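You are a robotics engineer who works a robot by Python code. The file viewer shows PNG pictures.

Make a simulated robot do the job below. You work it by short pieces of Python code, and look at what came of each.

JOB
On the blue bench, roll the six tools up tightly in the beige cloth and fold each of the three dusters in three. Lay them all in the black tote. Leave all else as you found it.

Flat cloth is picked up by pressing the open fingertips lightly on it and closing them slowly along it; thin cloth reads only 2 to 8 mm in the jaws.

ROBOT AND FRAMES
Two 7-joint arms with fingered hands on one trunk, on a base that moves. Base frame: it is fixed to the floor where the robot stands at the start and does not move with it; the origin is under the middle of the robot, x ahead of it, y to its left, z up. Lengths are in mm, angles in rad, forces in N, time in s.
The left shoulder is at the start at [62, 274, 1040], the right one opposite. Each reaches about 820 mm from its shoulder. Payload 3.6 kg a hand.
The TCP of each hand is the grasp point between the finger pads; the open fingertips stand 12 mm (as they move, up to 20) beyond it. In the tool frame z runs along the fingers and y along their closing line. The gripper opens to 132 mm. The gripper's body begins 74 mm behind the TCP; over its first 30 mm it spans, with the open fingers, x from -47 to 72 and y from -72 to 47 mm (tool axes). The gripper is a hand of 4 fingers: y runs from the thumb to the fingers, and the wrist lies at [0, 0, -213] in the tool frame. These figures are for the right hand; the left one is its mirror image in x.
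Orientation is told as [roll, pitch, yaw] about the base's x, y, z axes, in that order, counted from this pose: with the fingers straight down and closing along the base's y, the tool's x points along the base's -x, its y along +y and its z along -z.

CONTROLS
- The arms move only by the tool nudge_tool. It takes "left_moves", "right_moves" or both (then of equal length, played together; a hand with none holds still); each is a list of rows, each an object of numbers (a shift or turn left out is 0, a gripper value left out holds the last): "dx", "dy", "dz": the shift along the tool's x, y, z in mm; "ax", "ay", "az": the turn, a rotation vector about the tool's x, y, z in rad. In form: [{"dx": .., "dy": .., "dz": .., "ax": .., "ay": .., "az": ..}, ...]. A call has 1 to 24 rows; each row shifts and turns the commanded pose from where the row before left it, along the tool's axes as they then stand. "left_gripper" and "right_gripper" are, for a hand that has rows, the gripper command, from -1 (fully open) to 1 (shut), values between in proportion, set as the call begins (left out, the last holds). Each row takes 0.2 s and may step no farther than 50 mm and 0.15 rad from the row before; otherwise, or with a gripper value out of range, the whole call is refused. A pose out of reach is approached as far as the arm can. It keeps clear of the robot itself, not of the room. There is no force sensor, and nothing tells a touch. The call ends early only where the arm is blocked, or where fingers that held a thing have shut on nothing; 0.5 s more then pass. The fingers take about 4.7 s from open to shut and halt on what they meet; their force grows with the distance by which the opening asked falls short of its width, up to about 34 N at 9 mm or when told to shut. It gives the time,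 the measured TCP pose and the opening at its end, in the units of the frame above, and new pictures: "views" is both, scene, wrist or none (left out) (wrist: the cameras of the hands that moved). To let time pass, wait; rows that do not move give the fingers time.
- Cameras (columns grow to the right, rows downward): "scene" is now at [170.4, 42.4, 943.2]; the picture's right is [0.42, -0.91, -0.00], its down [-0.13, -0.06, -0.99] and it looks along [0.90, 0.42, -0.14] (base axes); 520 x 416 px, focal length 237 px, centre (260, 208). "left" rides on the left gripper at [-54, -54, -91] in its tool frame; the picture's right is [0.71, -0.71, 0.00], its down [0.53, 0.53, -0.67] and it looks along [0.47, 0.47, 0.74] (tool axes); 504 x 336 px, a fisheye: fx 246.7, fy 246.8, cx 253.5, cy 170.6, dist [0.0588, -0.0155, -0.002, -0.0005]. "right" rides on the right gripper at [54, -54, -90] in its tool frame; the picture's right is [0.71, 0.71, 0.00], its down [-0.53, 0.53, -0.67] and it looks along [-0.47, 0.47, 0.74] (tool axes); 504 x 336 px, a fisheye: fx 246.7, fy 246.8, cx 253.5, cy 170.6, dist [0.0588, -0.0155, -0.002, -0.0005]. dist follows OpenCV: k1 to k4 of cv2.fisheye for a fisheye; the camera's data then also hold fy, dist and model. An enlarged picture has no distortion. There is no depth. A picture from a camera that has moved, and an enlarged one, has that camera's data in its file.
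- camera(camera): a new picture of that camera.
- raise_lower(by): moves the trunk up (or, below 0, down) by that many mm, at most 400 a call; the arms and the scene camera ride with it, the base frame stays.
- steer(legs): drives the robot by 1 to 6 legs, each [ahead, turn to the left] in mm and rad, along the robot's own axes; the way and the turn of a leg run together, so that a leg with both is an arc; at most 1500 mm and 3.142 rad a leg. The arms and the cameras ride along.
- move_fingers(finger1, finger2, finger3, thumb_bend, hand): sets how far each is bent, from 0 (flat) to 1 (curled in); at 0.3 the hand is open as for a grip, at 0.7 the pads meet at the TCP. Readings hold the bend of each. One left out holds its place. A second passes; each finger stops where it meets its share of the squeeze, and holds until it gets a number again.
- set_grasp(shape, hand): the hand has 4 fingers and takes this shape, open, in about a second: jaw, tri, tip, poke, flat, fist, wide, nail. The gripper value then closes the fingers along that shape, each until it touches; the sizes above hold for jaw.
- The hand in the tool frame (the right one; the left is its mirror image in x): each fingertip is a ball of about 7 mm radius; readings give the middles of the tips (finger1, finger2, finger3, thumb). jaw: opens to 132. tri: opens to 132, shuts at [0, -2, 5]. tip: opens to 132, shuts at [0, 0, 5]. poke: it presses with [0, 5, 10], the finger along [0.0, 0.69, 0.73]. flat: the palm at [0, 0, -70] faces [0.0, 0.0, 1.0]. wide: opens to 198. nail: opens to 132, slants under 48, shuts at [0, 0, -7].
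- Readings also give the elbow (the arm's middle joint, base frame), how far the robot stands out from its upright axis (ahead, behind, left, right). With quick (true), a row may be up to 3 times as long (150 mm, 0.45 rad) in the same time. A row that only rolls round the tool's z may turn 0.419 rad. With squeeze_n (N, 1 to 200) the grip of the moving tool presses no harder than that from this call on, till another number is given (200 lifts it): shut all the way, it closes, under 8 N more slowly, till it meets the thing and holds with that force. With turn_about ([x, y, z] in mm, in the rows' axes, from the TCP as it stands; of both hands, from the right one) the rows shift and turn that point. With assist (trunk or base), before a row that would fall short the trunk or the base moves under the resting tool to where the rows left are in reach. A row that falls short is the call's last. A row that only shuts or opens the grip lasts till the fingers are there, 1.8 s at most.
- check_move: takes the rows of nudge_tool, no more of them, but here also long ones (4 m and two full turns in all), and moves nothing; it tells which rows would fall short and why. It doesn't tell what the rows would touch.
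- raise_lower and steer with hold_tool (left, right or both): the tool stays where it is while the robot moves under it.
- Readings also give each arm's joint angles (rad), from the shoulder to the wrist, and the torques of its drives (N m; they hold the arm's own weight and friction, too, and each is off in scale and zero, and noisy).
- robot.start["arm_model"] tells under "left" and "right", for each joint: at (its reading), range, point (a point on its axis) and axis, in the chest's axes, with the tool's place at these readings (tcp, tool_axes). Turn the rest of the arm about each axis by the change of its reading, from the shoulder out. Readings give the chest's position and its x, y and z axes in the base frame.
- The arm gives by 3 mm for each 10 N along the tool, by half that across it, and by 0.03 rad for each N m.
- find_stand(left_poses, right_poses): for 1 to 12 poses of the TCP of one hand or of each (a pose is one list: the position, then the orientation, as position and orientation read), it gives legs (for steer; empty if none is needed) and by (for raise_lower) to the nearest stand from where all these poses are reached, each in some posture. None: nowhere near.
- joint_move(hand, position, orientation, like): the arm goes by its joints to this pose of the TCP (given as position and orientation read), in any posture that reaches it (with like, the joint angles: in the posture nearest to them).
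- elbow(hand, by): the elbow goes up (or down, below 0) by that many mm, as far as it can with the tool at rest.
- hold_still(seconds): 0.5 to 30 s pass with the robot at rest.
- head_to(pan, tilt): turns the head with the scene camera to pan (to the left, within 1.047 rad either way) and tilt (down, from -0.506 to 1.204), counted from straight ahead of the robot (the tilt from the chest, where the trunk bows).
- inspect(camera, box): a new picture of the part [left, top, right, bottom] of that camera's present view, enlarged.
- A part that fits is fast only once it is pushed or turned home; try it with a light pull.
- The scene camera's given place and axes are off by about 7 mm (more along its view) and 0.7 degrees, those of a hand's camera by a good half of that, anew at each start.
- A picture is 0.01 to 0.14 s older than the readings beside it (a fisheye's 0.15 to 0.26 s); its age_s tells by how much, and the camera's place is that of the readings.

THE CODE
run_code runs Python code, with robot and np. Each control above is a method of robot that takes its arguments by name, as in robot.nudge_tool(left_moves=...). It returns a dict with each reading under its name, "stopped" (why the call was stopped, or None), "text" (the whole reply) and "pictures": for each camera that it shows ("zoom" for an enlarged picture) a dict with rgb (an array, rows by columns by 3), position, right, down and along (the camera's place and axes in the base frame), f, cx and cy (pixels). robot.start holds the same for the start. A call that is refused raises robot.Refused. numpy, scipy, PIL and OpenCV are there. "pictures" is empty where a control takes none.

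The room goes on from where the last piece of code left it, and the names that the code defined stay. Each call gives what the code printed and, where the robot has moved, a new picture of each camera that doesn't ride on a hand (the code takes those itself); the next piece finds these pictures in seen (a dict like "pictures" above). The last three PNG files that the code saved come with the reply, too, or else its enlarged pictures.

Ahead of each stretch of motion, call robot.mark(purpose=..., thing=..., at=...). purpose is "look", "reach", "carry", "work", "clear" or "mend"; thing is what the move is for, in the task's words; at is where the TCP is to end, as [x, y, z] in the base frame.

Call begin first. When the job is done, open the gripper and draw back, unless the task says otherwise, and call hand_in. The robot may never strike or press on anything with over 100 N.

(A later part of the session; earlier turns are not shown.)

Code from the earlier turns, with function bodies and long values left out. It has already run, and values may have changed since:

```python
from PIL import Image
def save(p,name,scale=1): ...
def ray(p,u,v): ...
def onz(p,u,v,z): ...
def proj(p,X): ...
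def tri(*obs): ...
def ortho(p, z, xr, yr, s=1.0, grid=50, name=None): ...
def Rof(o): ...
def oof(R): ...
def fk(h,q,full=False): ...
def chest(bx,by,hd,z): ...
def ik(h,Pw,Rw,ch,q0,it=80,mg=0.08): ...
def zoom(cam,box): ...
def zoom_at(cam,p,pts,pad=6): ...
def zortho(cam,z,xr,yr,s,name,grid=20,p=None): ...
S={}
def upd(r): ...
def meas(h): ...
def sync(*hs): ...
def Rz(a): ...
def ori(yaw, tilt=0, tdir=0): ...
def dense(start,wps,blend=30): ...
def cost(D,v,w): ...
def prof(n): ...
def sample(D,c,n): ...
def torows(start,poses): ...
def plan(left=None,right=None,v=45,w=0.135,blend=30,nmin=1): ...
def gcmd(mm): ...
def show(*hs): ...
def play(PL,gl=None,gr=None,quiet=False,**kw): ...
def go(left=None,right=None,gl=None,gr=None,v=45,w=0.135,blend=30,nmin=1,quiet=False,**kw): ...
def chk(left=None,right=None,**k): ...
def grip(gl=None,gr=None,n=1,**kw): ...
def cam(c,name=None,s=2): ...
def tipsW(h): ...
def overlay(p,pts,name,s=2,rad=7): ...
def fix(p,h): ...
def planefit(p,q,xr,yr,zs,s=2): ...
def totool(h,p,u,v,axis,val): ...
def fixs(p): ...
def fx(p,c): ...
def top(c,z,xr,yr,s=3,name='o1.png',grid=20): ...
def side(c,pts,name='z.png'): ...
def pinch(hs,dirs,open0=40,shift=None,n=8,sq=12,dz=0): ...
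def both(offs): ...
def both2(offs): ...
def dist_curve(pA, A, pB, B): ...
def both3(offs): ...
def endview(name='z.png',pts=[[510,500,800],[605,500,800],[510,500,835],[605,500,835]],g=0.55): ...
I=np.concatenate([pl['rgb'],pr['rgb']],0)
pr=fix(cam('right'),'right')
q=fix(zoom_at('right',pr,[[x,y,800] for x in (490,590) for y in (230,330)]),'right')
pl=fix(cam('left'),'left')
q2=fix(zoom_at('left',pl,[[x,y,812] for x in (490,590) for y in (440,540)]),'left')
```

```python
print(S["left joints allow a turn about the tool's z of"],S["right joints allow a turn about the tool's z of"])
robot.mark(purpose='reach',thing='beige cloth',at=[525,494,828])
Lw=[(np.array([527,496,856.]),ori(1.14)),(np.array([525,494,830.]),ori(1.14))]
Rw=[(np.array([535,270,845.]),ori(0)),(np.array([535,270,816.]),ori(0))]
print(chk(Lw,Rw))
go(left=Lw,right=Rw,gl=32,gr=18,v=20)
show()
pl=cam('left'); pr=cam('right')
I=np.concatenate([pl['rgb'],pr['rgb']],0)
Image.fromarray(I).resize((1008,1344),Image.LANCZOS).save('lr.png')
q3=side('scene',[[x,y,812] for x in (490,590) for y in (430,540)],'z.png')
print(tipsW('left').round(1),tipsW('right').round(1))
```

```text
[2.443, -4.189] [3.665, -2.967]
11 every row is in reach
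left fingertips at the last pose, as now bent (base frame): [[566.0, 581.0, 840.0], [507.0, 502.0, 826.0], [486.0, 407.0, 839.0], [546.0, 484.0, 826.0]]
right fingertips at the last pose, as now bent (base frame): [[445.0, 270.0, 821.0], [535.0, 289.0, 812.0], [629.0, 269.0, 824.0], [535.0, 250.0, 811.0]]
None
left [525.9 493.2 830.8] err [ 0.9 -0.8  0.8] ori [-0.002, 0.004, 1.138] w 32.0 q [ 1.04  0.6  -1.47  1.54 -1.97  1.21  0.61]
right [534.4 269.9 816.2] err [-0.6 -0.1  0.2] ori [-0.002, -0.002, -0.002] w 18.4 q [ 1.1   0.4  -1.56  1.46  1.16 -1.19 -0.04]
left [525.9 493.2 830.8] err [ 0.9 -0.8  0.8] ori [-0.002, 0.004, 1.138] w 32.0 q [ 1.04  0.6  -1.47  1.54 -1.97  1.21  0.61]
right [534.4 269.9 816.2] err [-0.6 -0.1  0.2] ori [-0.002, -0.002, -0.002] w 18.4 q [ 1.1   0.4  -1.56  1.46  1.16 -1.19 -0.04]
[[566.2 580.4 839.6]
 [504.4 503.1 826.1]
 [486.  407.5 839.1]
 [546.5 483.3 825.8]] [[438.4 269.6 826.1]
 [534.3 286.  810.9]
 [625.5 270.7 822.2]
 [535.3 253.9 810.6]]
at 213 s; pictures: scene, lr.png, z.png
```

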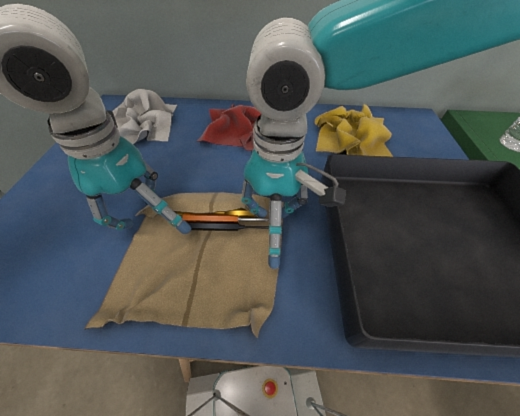

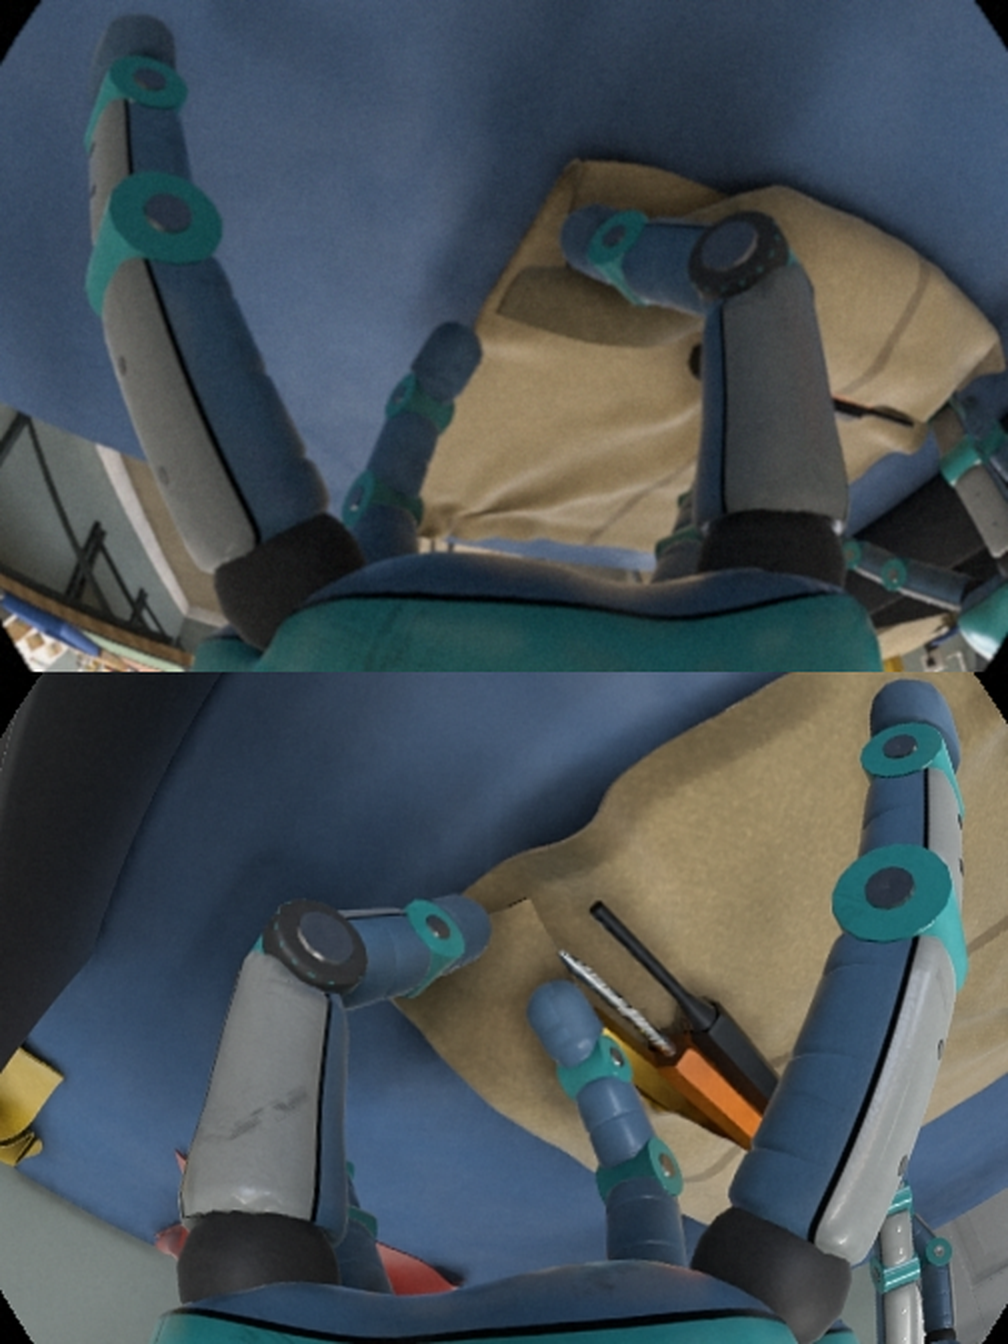

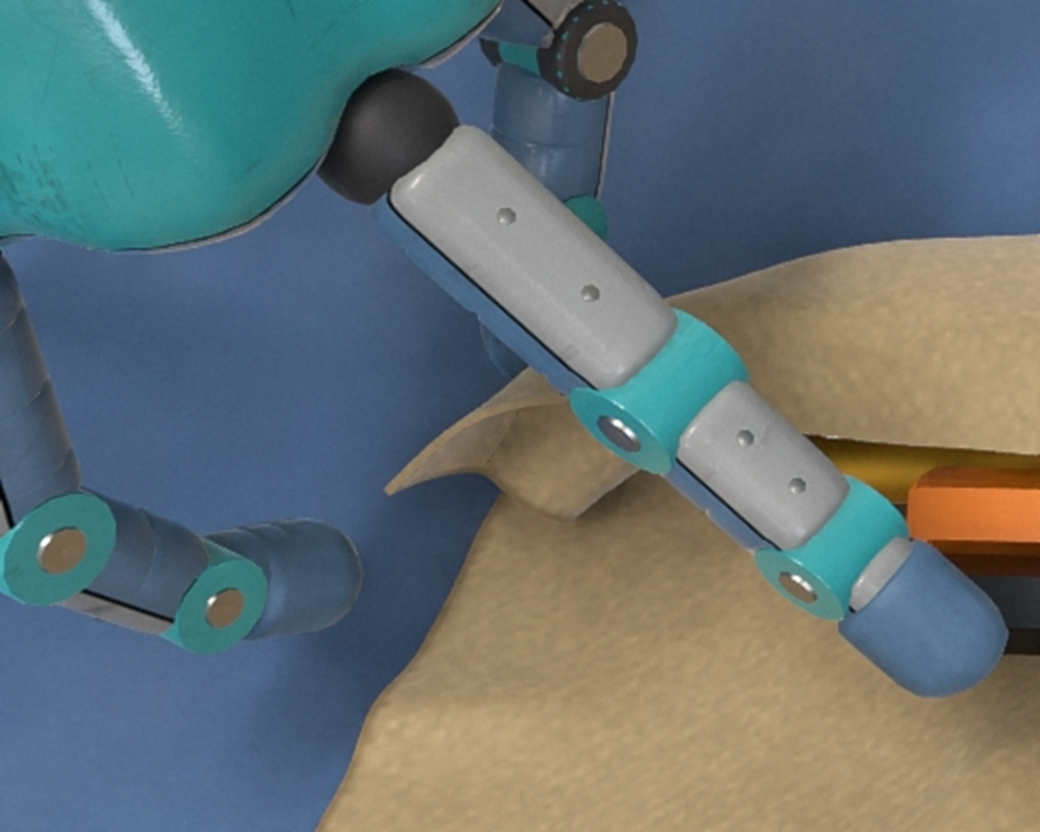

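```python
pl=fix(cam('left'),'left')
ql=side('left',[[x,y,820] for x in (500,555) for y in (465,515)],'z2.png')
print(tri((pl,499/2,313/2),(q3,387/2,492/2)))
print(proj(q3,tipsW('left'))*2, proj(ql,tipsW('left'))*2)
```

```text
(array([515.3, 497. , 821.1]), [1.7, 1.7])
[[-83.173 146.658]
 [317.433 528.853]
 [937.011 588.005]
 [543.164 306.   ]] [[-1252.81   -509.319]
 [  205.42    805.343]
 [ 1106.218  1279.546]
 [  663.273   447.164]]
at 213 s; pictures: z2.png
```

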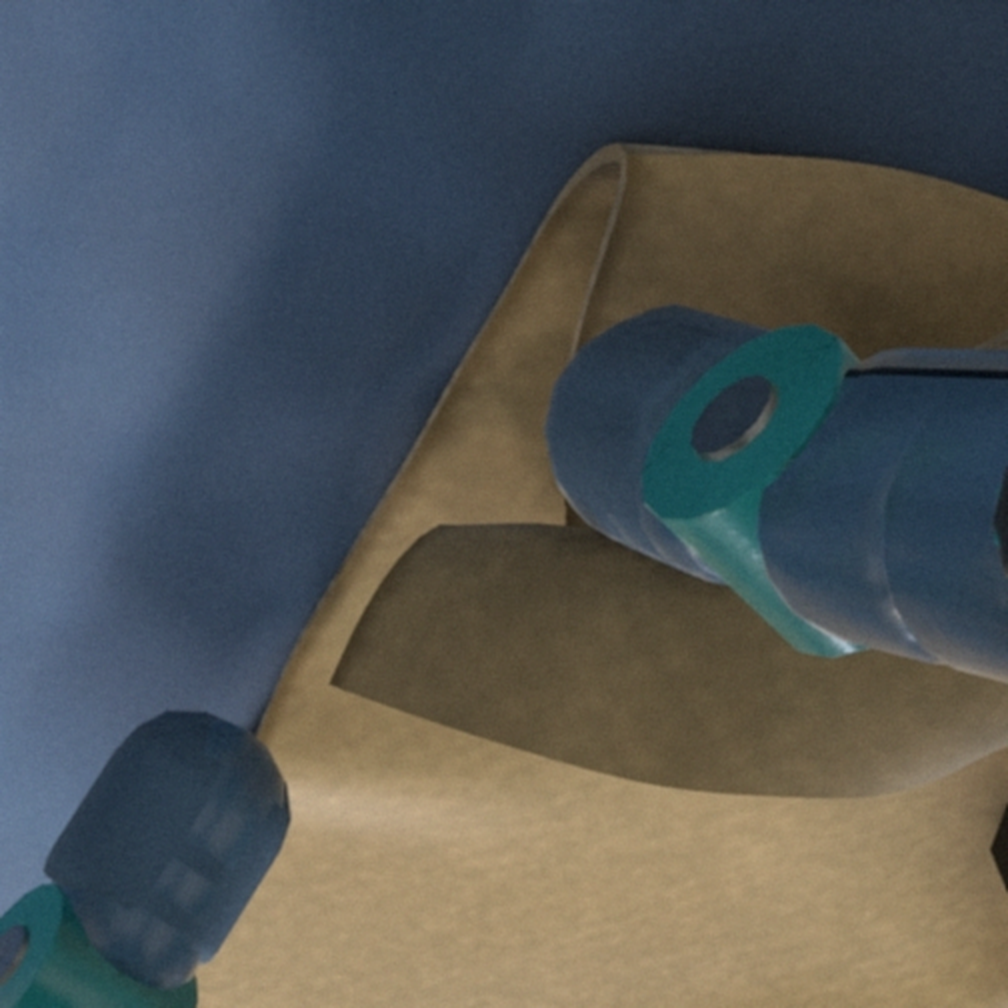

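```python
robot.mark(purpose='reach',thing='beige cloth',at=[522,488,828])
go(left=[(np.array([522,487.5,828.]),ori(1.14))],right=[(np.array([535,270.3,809.]),ori(0))],gl=0,v=3,nmin=5,squeeze_n=12)
show()
pinch(['right'],{'right':np.array([0,-1.,0])},open0=18,shift=8,n=6)
show()
ql=side('left',[[x,y,820] for x in (500,555) for y in (465,515)],'z2.png')
qr=side('right',[[x,y,805] for x in (500,570) for y in (240,310)],'z3.png')
p=cam('scene'); q3=side('scene',[[x,y,812] for x in (480,590) for y in (240,540)],'z.png')
```

```text
left [523.6 486.9 829.3] err [ 1.6 -0.6  1.3] ori [0.0, 0.004, 1.136] w 0.0 q [ 1.04  0.59 -1.47  1.54 -1.98  1.21  0.63]
right [535.4 270.1 810.3] err [ 0.4 -0.2  1.3] ori [0.002, -0.002, -0.002] w 18.6 q [ 1.1   0.4  -1.58  1.44  1.17 -1.16 -0.05]
left [523.6 486.9 829.3] err [ 1.6 -0.6  1.3] ori [0.0, 0.004, 1.136] w 0.0 q [ 1.04  0.59 -1.47  1.54 -1.98  1.21  0.63]
right [535.4 270.1 810.3] err [ 0.4 -0.2  1.3] ori [0.002, -0.002, -0.002] w 18.6 q [ 1.1   0.4  -1.58  1.44  1.17 -1.16 -0.05]
right [535.  263.5 812.2] err [0.  1.2 3.2] ori [0.007, -0.002, -0.002] w 0.0 q [ 1.1   0.42 -1.58  1.48  1.16 -1.16 -0.05]
left [523.  487.1 829.4] err [ 1.  -0.4  1.4] ori [-0.002, 0.004, 1.136] w 0.0 q [ 1.04  0.59 -1.47  1.54 -1.98  1.21  0.63]
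right [535.  263.5 812.2] err [0.  1.2 3.2] ori [0.007, -0.002, -0.002] w 0.0 q [ 1.1   0.42 -1.58  1.48  1.16 -1.16 -0.05]
at 222 s; pictures: scene, z2.png, z3.png, z.png
```

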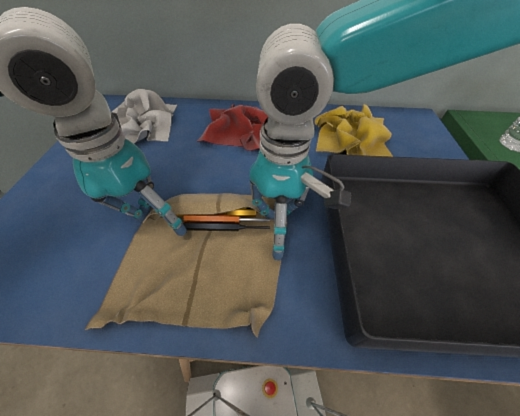

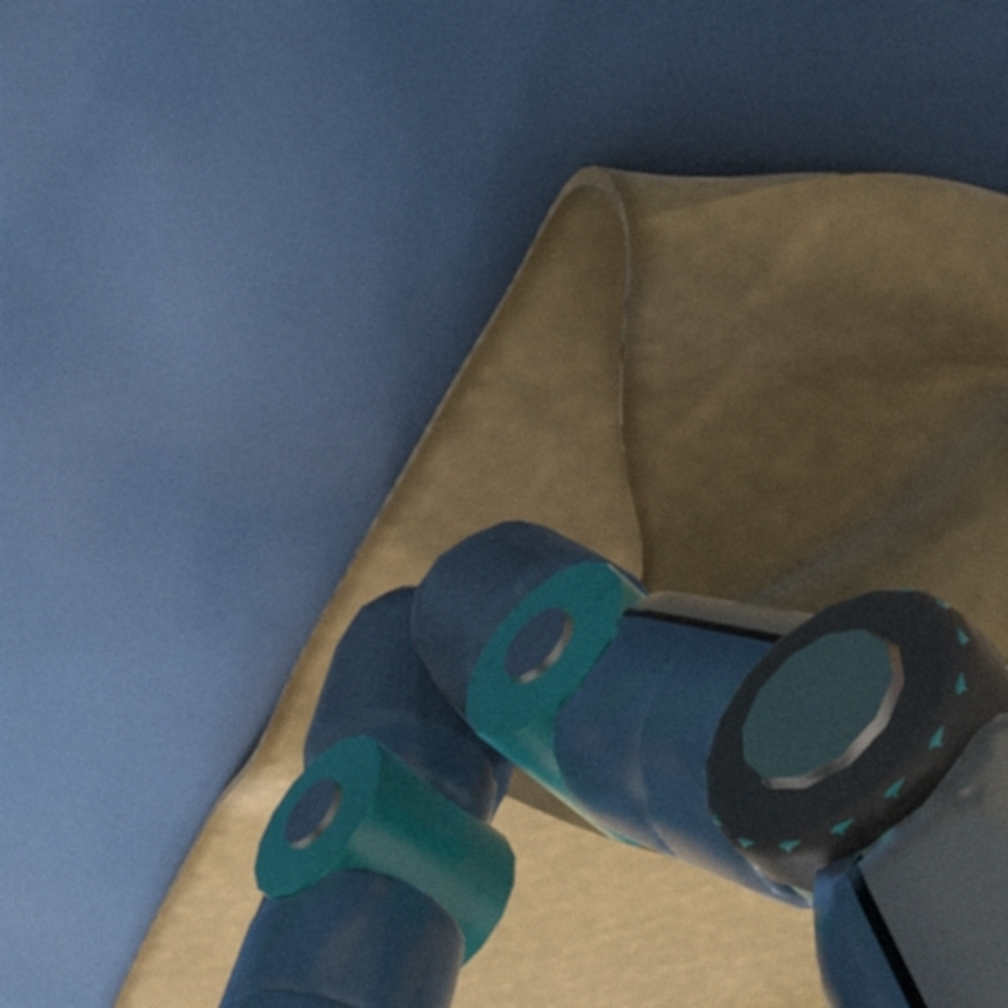

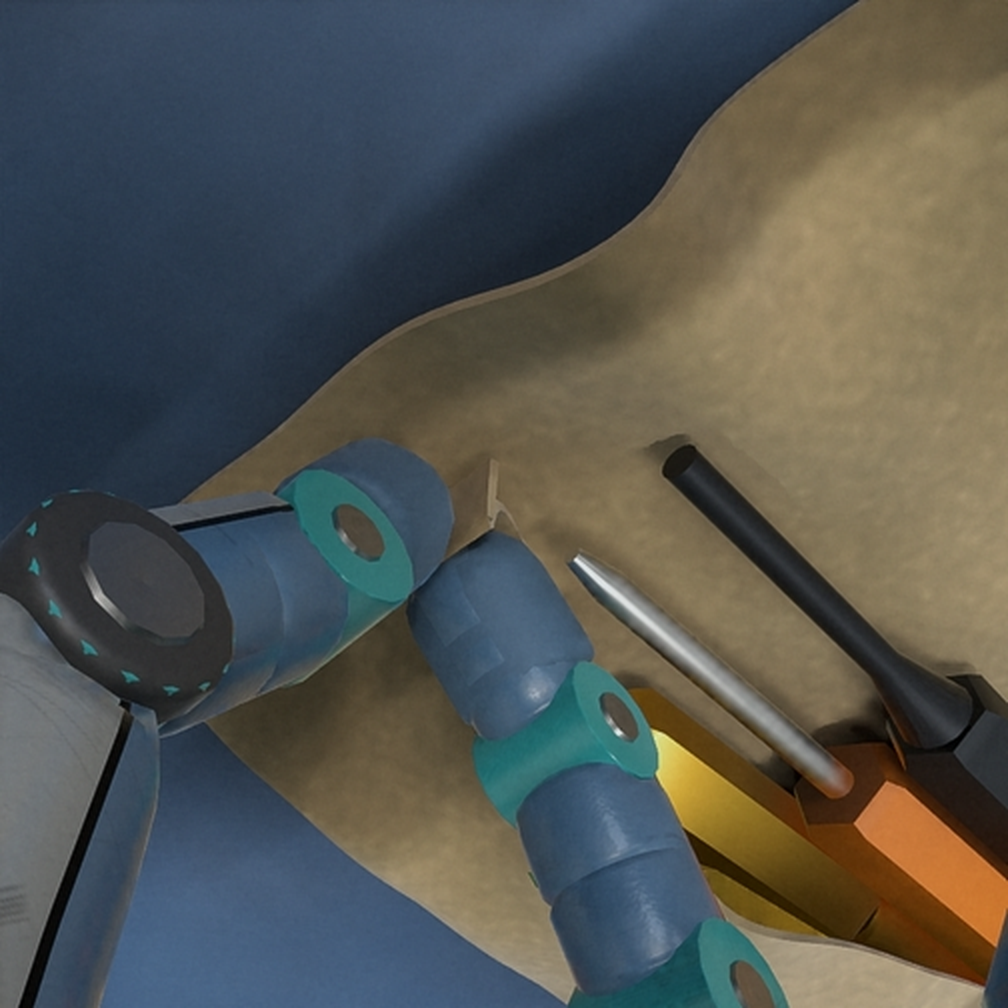

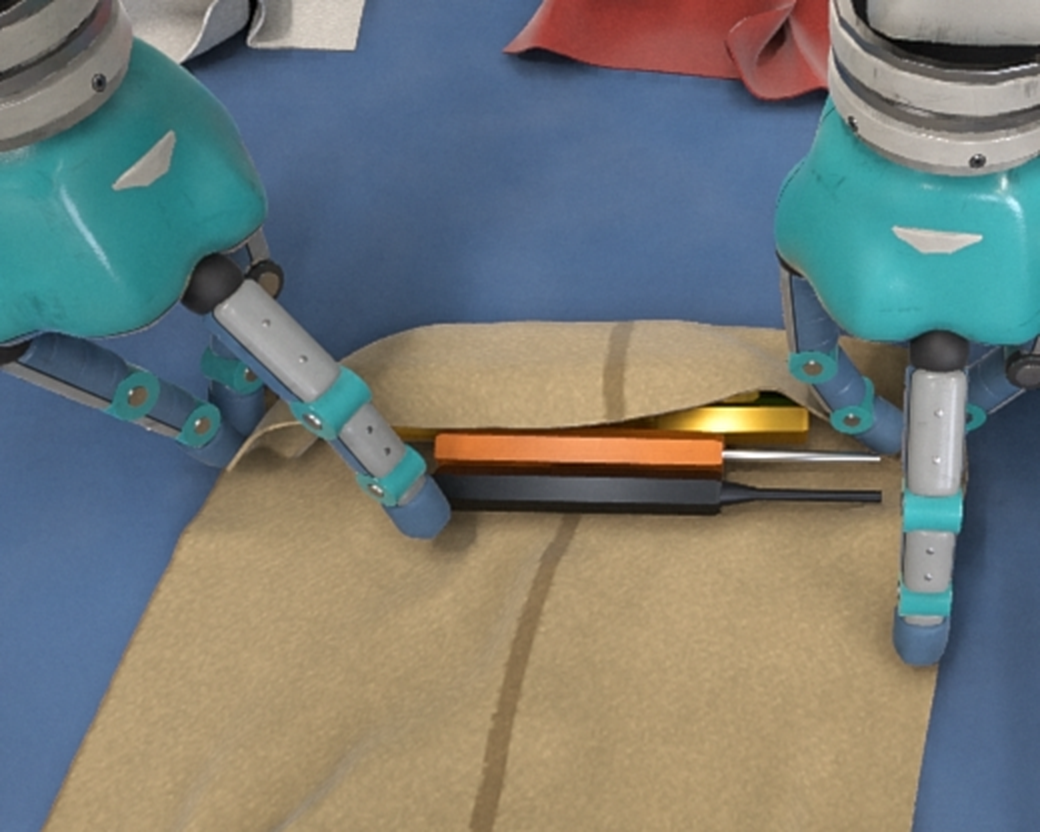

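```python
robot.mark(purpose='work',thing='beige cloth',at=[518,494,842])
go(left=[(np.array([517,494,843.]),ori(1.1))],right=[(np.array([533,260,825.]),ori(0)),(np.array([528,256,838.]),ori(0))],v=7)
ql=side('left',[[x,y,830] for x in (490,555) for y in (465,520)],'z2.png')
qr=side('right',[[x,y,815] for x in (490,580) for y in (230,320)],'z3.png')
q3=side('scene',[[x,y,812] for x in (480,590) for y in (240,540)],'z.png')
```

```text
left [518.2 493.7 844.2] err [ 1.2 -0.3  1.2] ori [0.0, 0.005, 1.099] w 0.0 q [ 1.06  0.64 -1.47  1.6  -1.96  1.23  0.61]
right [528.1 255.7 838.8] err [ 0.1 -0.3  0.8] ori [0.004, 0.0, -0.002] w 0.0 q [ 1.13  0.48 -1.56  1.59  1.17 -1.21  0.  ]
at 225 s; pictures: scene, z2.png, z3.png, z.png
```

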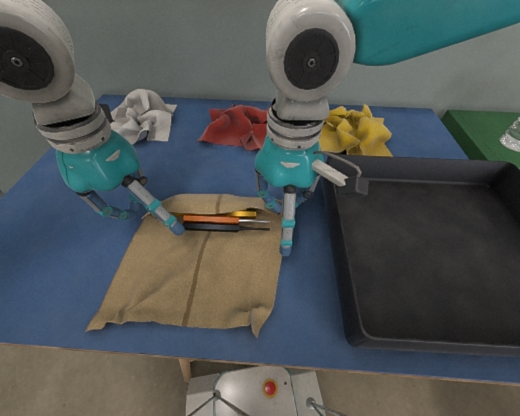

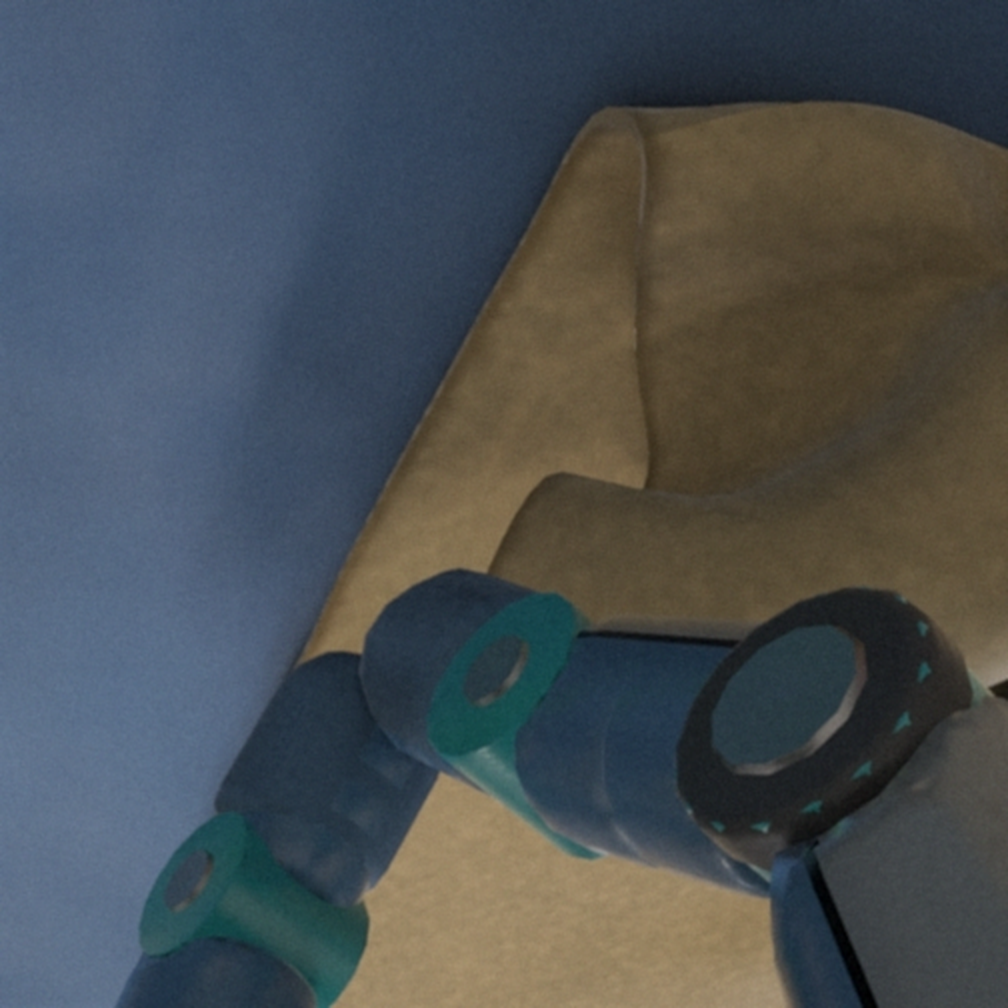

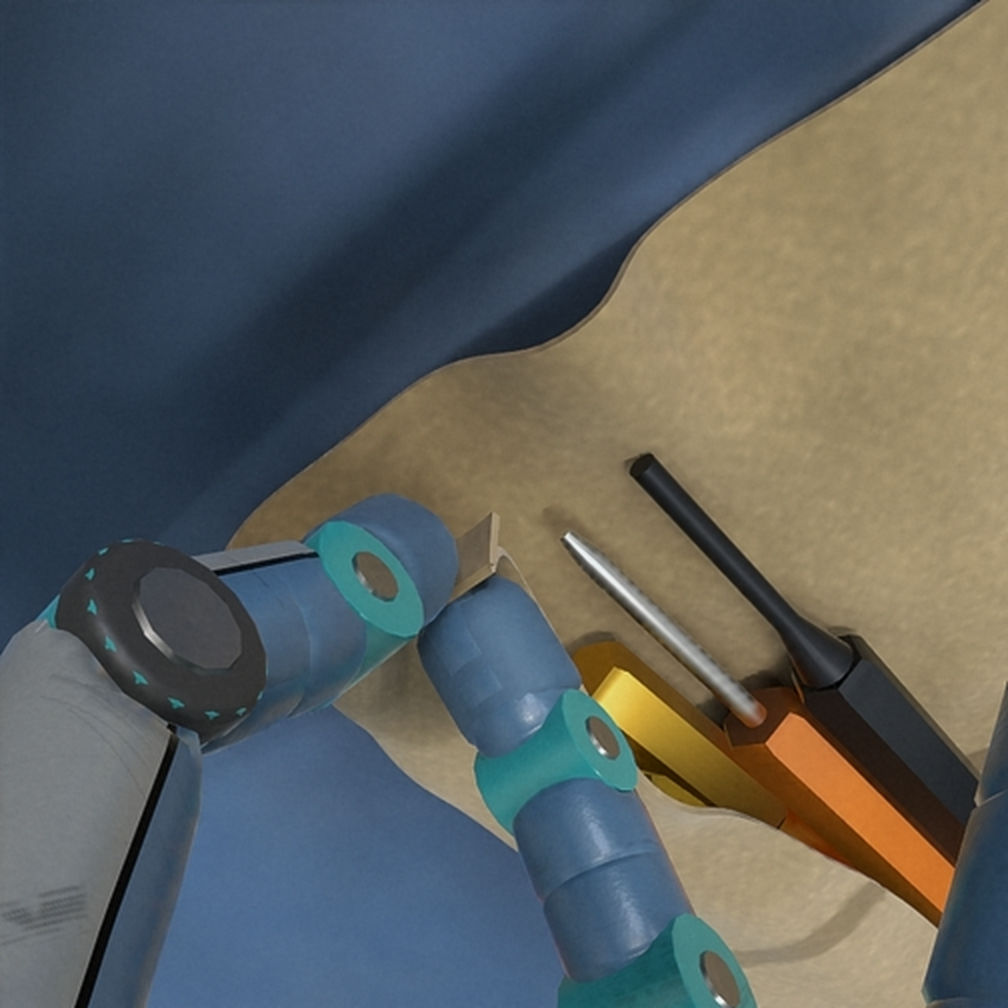

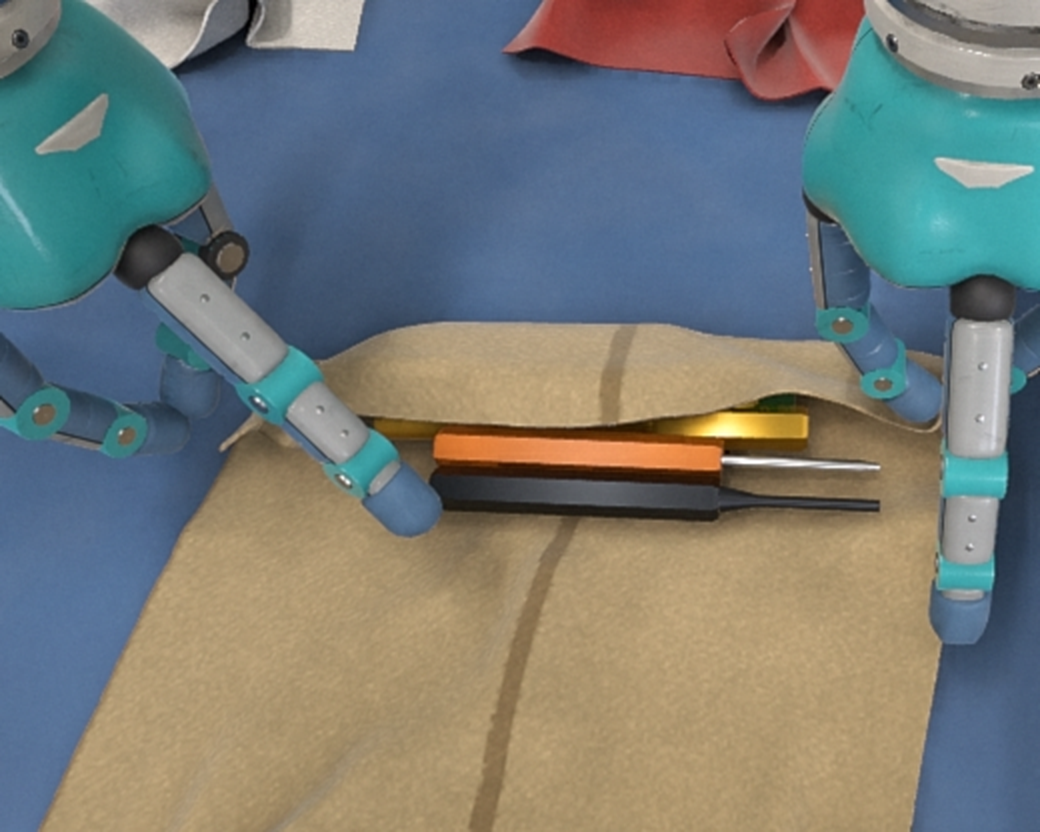

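```python
robot.mark(purpose='mend',thing='beige cloth',at=[517,492,842])
Lw=[(np.array([516,492,842.]),ori(1.2,0.42,-0.37))]
chk(Lw,None)
go(left=Lw,gl=34,nmin=5)
pl=fix(cam('left'),'left')
ql=side('left',[[x,y,822] for x in (495,555) for y in (450,510)],'z2.png')
q3=side('scene',[[x,y,815] for x in (490,570) for y in (430,520)],'z.png')
print(tipsW('left').round(1))
```

```text
5 every row is in reach
left fingertips at the last pose, as now bent (base frame): [[548.0, 579.0, 848.0], [514.0, 493.0, 835.0], [482.0, 406.0, 848.0], [521.0, 490.0, 841.0]]
left [517.1 491.9 842.3] err [ 1.1 -0.1  0.3] ori [-0.421, 0.007, 1.201] w 33.2 q [ 0.86  0.79 -1.43  1.89 -2.52  1.    0.97]
[[547.4 577.6 846.7]
 [498.9 498.4 826.9]
 [478.2 403.9 852. ]
 [539.7 483.6 846.8]]
at 227 s; pictures: scene, z2.png, z.png
```

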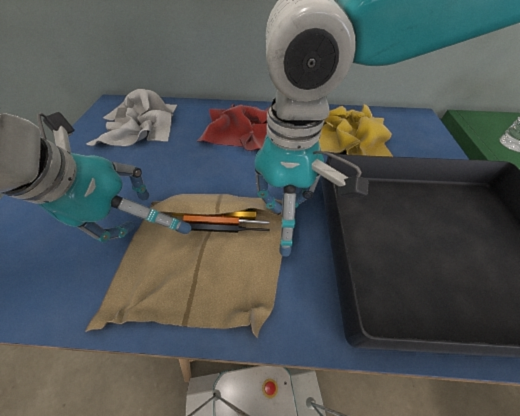

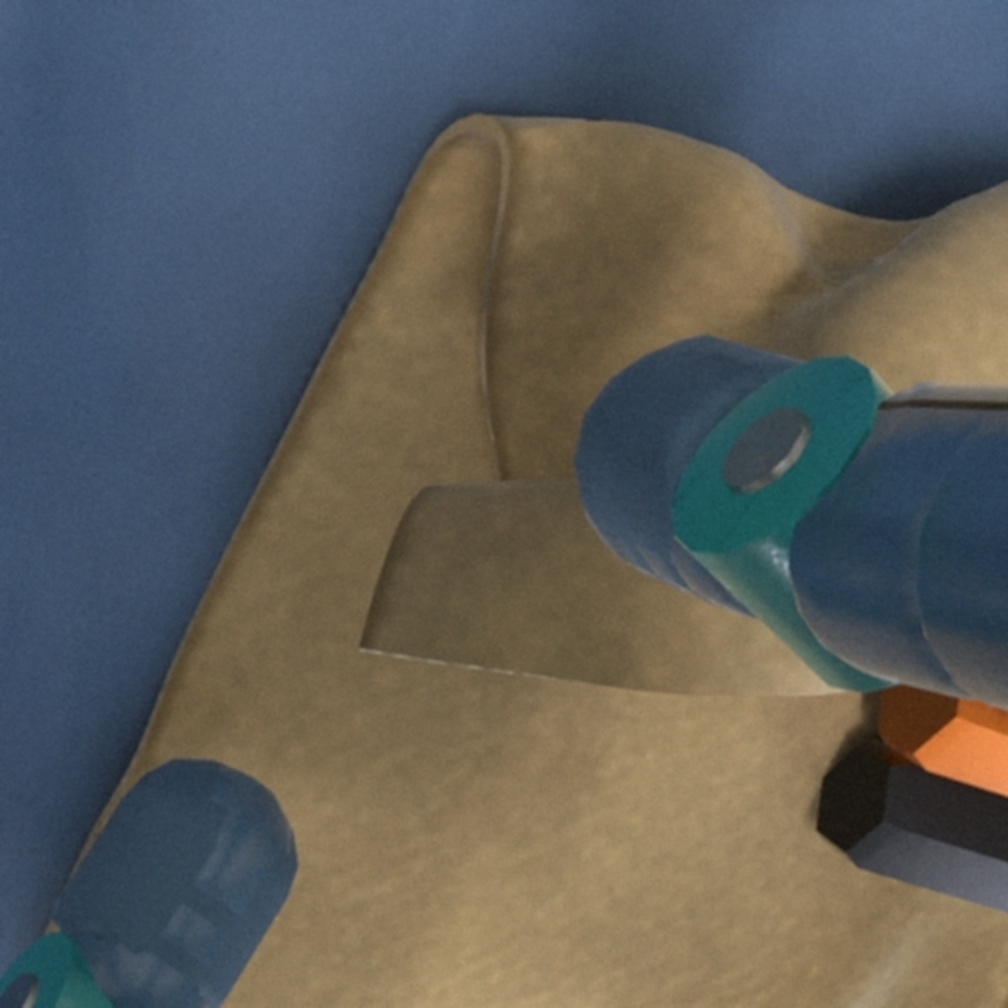

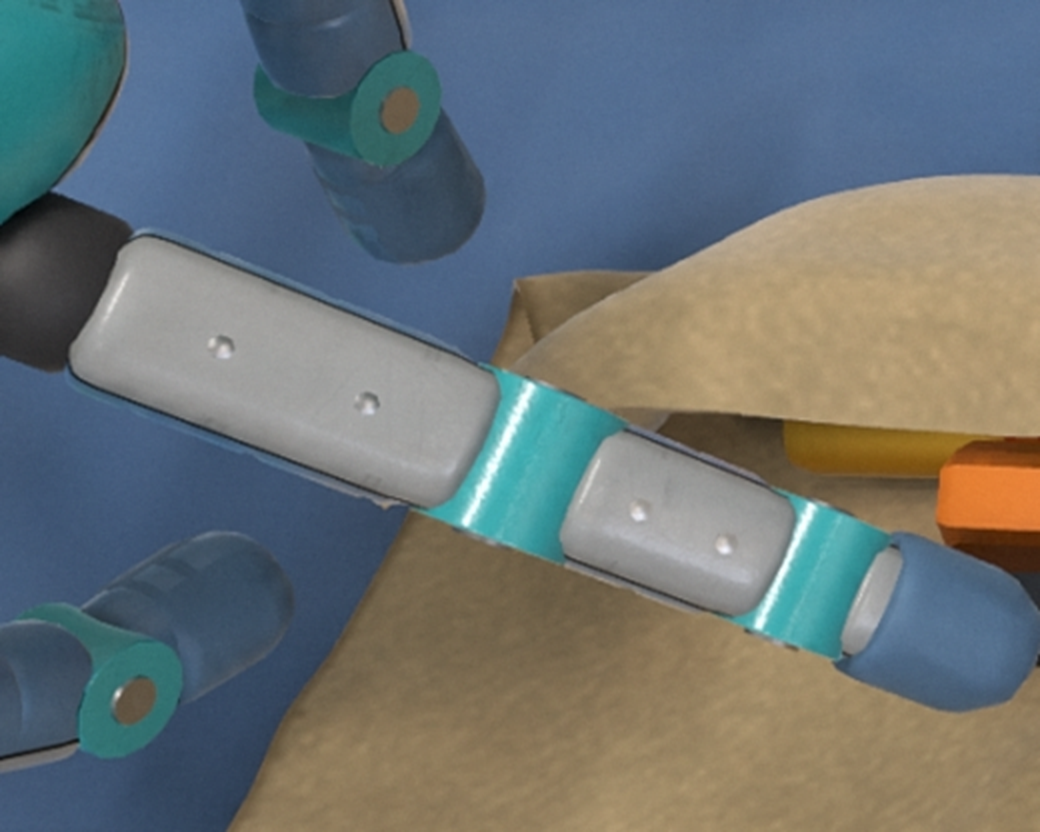

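```python
print(tri((ql,360/2,650/2),(q3,385/2,506/2)))
for z in (815,820,825,830):
    print(z,[onz(ql,a/2,b/2,z).round(1)[:2].tolist() for a,b in [(360,650),(425,487),(520,675),(700,695),(850,692)]], onz(q3,620/2,407/2,z).round(1), onz(q3,385/2,506/2,z).round(1))
```

```text
(array([513.7, 489.1, 815.5]), [1.3, 1.3])
815 [[514.6, 488.0], [529.7, 487.6], [516.4, 472.4], [519.4, 453.7], [524.0, 437.8]] [528.7 465.2 815. ] [513.  490.2 815. ]
820 [[515.7, 490.0], [530.3, 489.6], [517.5, 475.0], [520.4, 457.0], [524.8, 441.7]] [524.8 462.5 820. ] [509.4 487.1 820. ]
825 [[516.8, 492.0], [530.8, 491.6], [518.5, 477.6], [521.3, 460.3], [525.5, 445.6]] [521.  459.8 825. ] [505.9 484.  825. ]
830 [[517.9, 494.0], [531.4, 493.7], [519.6, 480.2], [522.2, 463.6], [526.3, 449.5]] [517.2 457.1 830. ] [502.3 480.9 830. ]
at 227 s; pictures: none, as the robot has not moved
```

```python
Rl=ori(1.1,0.42,-0.47)
go(left=[(np.array([517,480,828.]),Rl),(np.array([519.5,478,825.3]),Rl)],v=8)
print(tipsW('left').round(1))
grip(gl=0,n=2,squeeze_n=12)
ql=side('left',[[x,y,822] for x in (495,555) for y in (450,510)],'z2.png')
q3=side('scene',[[x,y,815] for x in (490,570) for y in (430,520)],'z.png')
```

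```text
left [520.8 477.4 825.5] err [ 1.3 -0.6  0.2] ori [-0.42, -0.001, 1.1] w 33.2 q [ 0.88  0.74 -1.48  1.82 -2.51  0.93  0.89]
[[559.6 559.5 830.6]
 [503.4 485.8 810.1]
 [473.2 393.7 834.5]
 [542.4 466.8 830. ]]
left [520.8 477.6 825.6] err [ 1.3 -0.4  0.3] ori [-0.421, 0.0, 1.101] w 0.0 q [ 0.88  0.74 -1.48  1.82 -2.51  0.93  0.89]
at 231 s; pictures: scene, z2.png, z.png
```

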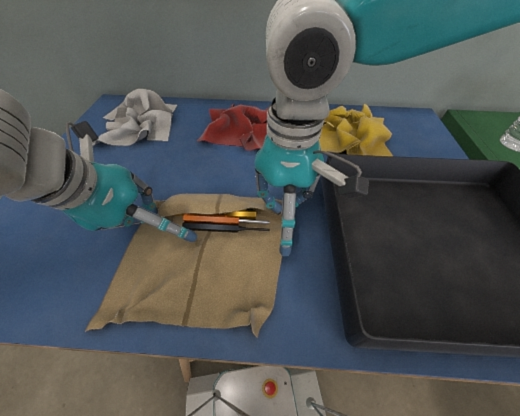

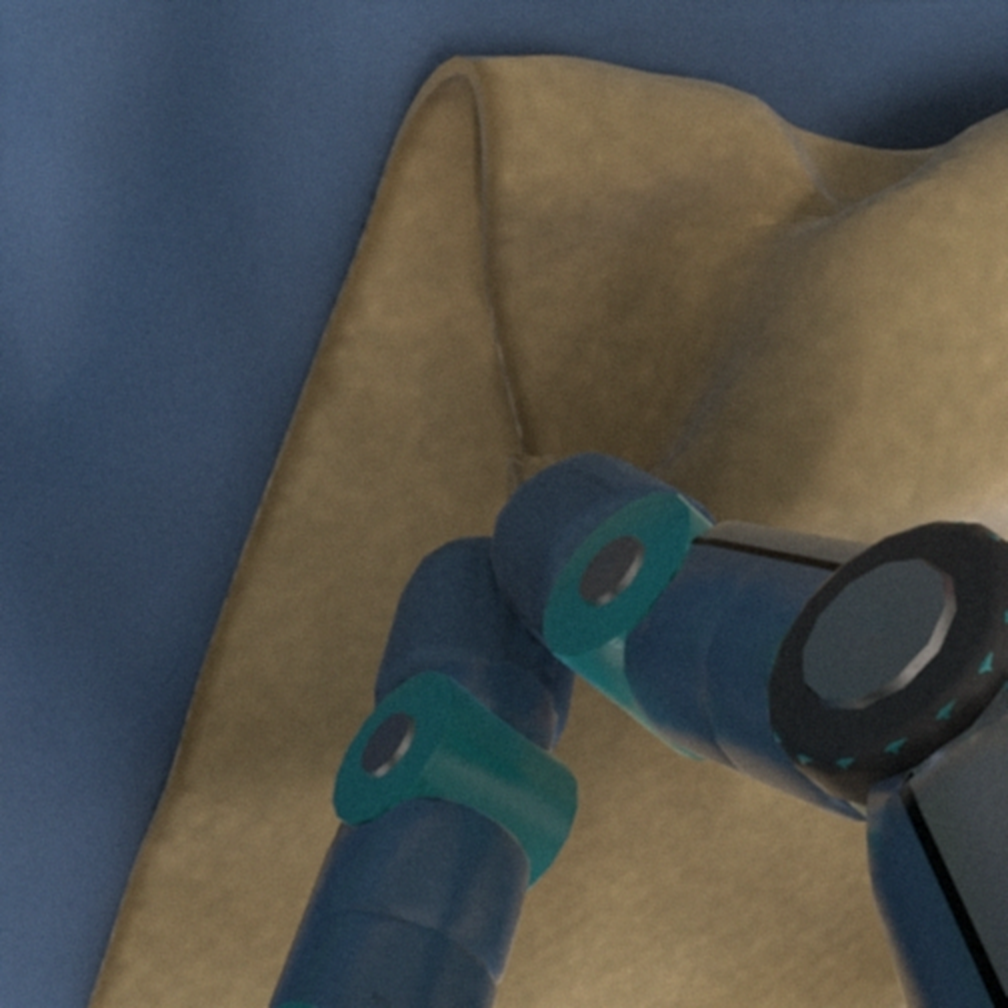

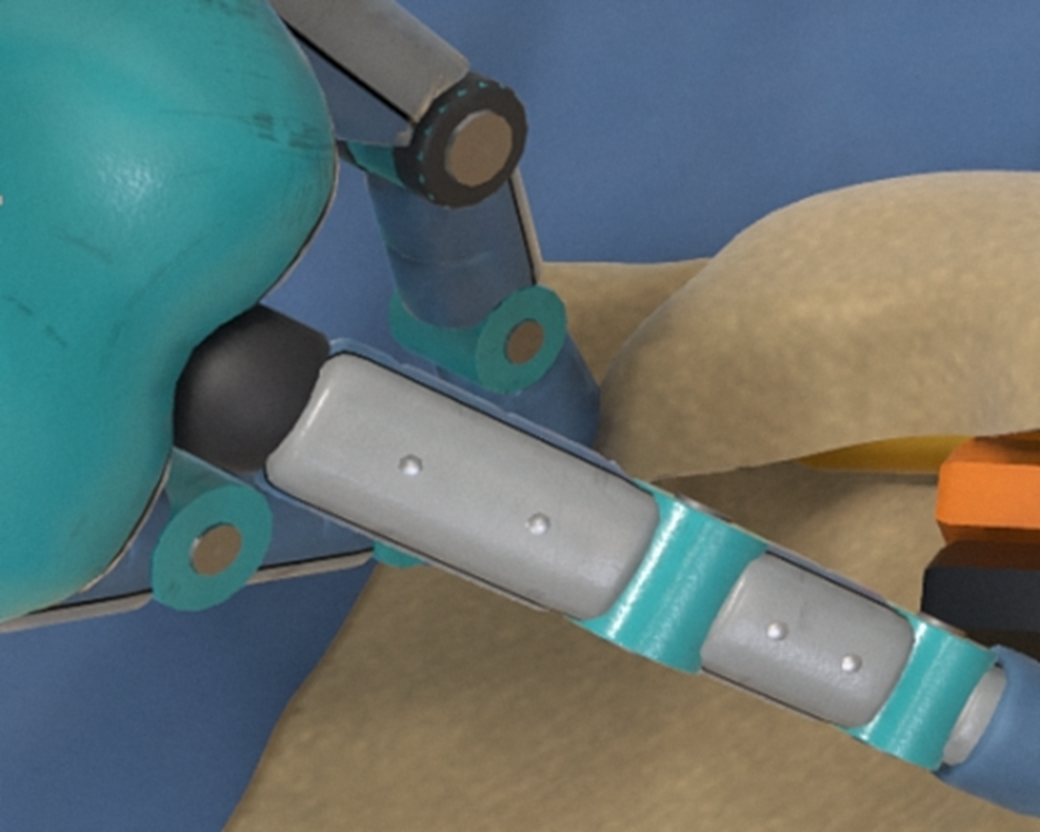

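```python
robot.mark(purpose='work',thing='beige cloth',at=[512,488,840])
go(left=[(np.array([512,488,840.]),ori(1.1,0.3,-0.47))],v=7)
ql=side('left',[[x,y,828] for x in (490,555) for y in (455,515)],'z2.png')
q3=side('scene',[[x,y,812] for x in (480,590) for y in (240,540)],'z.png')
```

```text
left [513.6 487.8 840.6] err [ 1.6 -0.2  0.6] ori [-0.304, 0.003, 1.101] w 0.0 q [ 0.95  0.76 -1.49  1.83 -2.33  1.01  0.83]
at 232 s; pictures: scene, z2.png, z.png
```

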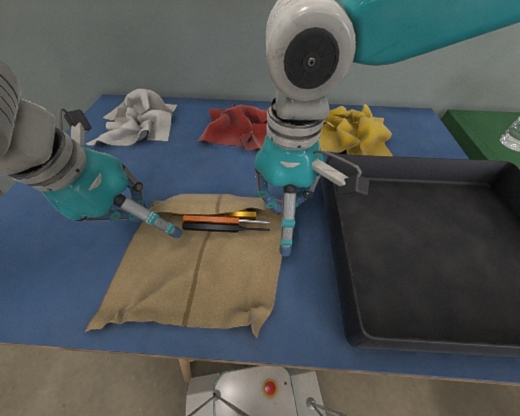

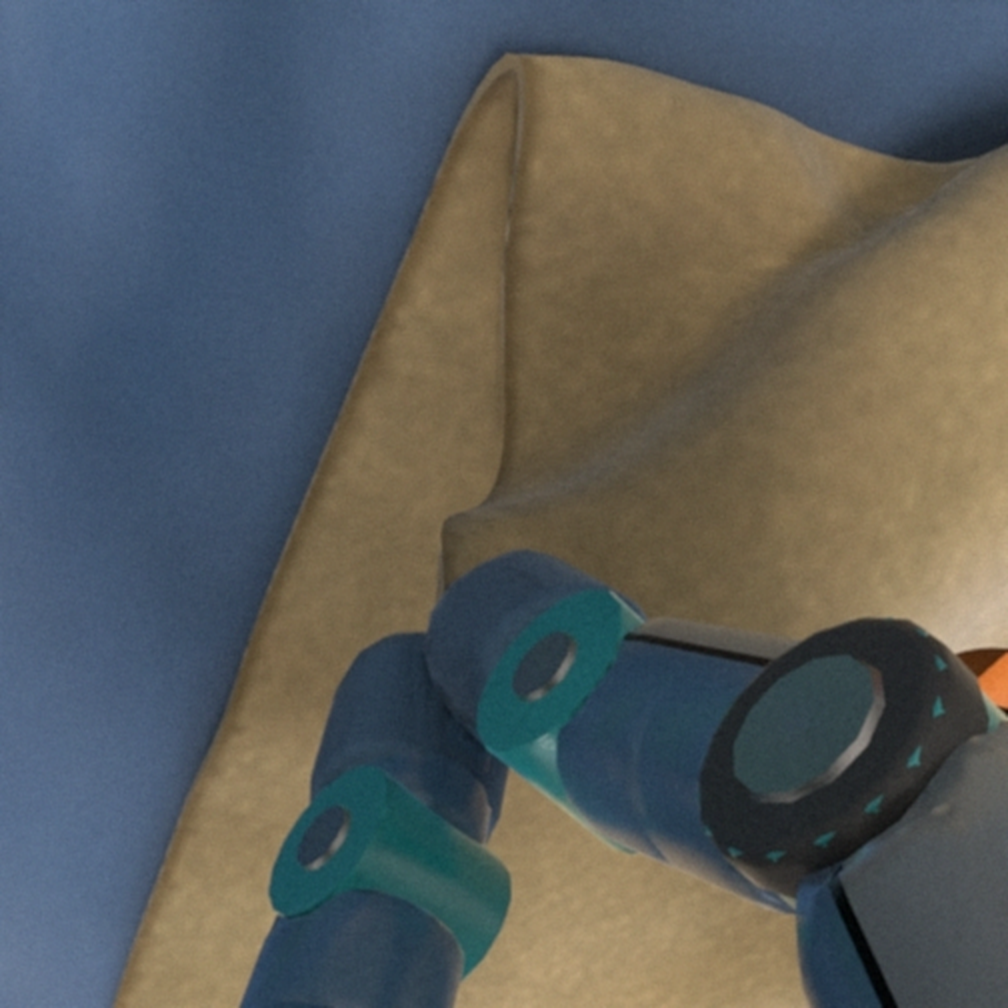

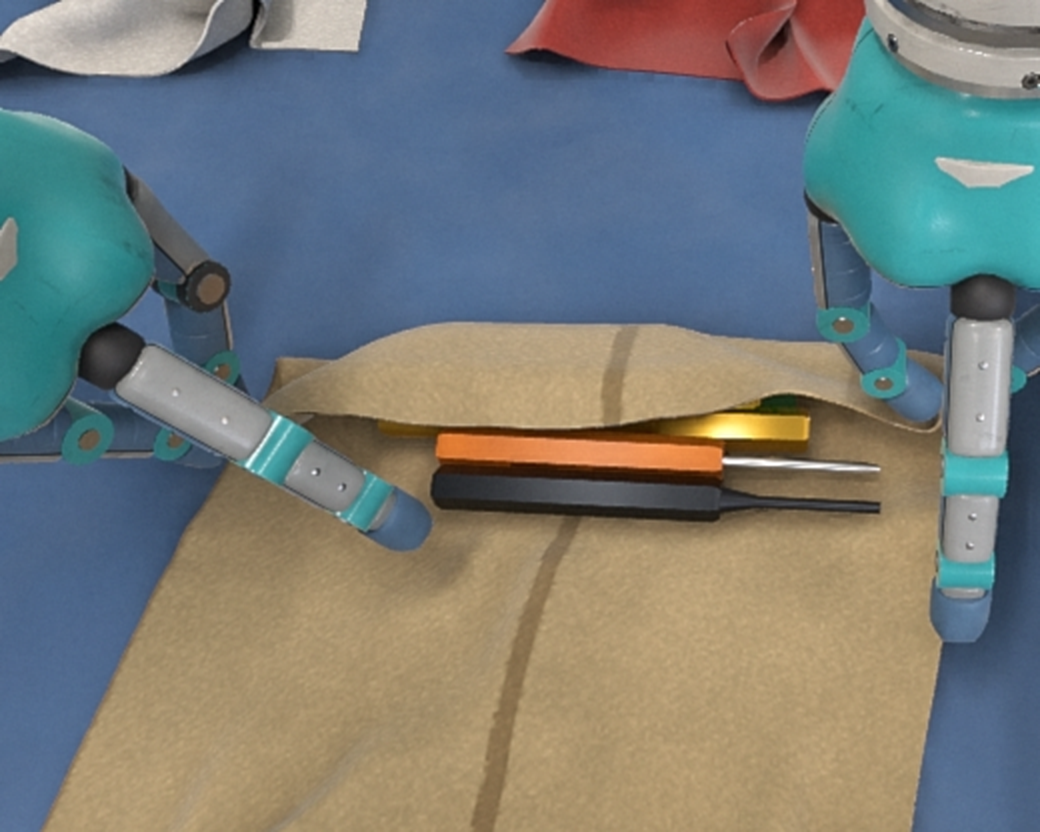

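```python
robot.mark(purpose='work',thing='beige cloth',at=[482,494,842])
go(left=[(np.array([484,493,843.]),ori(1.1,0.15,-0.47))],right=[(np.array([492,253,838.]),ori(0))],v=8)
pl=cam('left'); pr=cam('right')
I=np.concatenate([pl['rgb'],pr['rgb']],0)
Image.fromarray(I).resize((1008,1344),Image.LANCZOS).save('lr.png')
q3=side('scene',[[x,y,812] for x in (460,590) for y in (240,540)],'z.png')
```

```text
left [485.3 492.6 843.5] err [ 1.3 -0.4  0.5] ori [-0.154, -0.002, 1.103] w 0.0 q [ 0.99  0.75 -1.5   1.86 -2.19  1.13  0.81]
right [491.5 252.5 838.6] err [-0.5 -0.5  0.6] ori [0.004, 0.001, -0.002] w 0.0 q [ 1.1   0.5  -1.58  1.72  1.11 -1.23  0.12]
at 234 s; pictures: scene, lr.png, z.png
```

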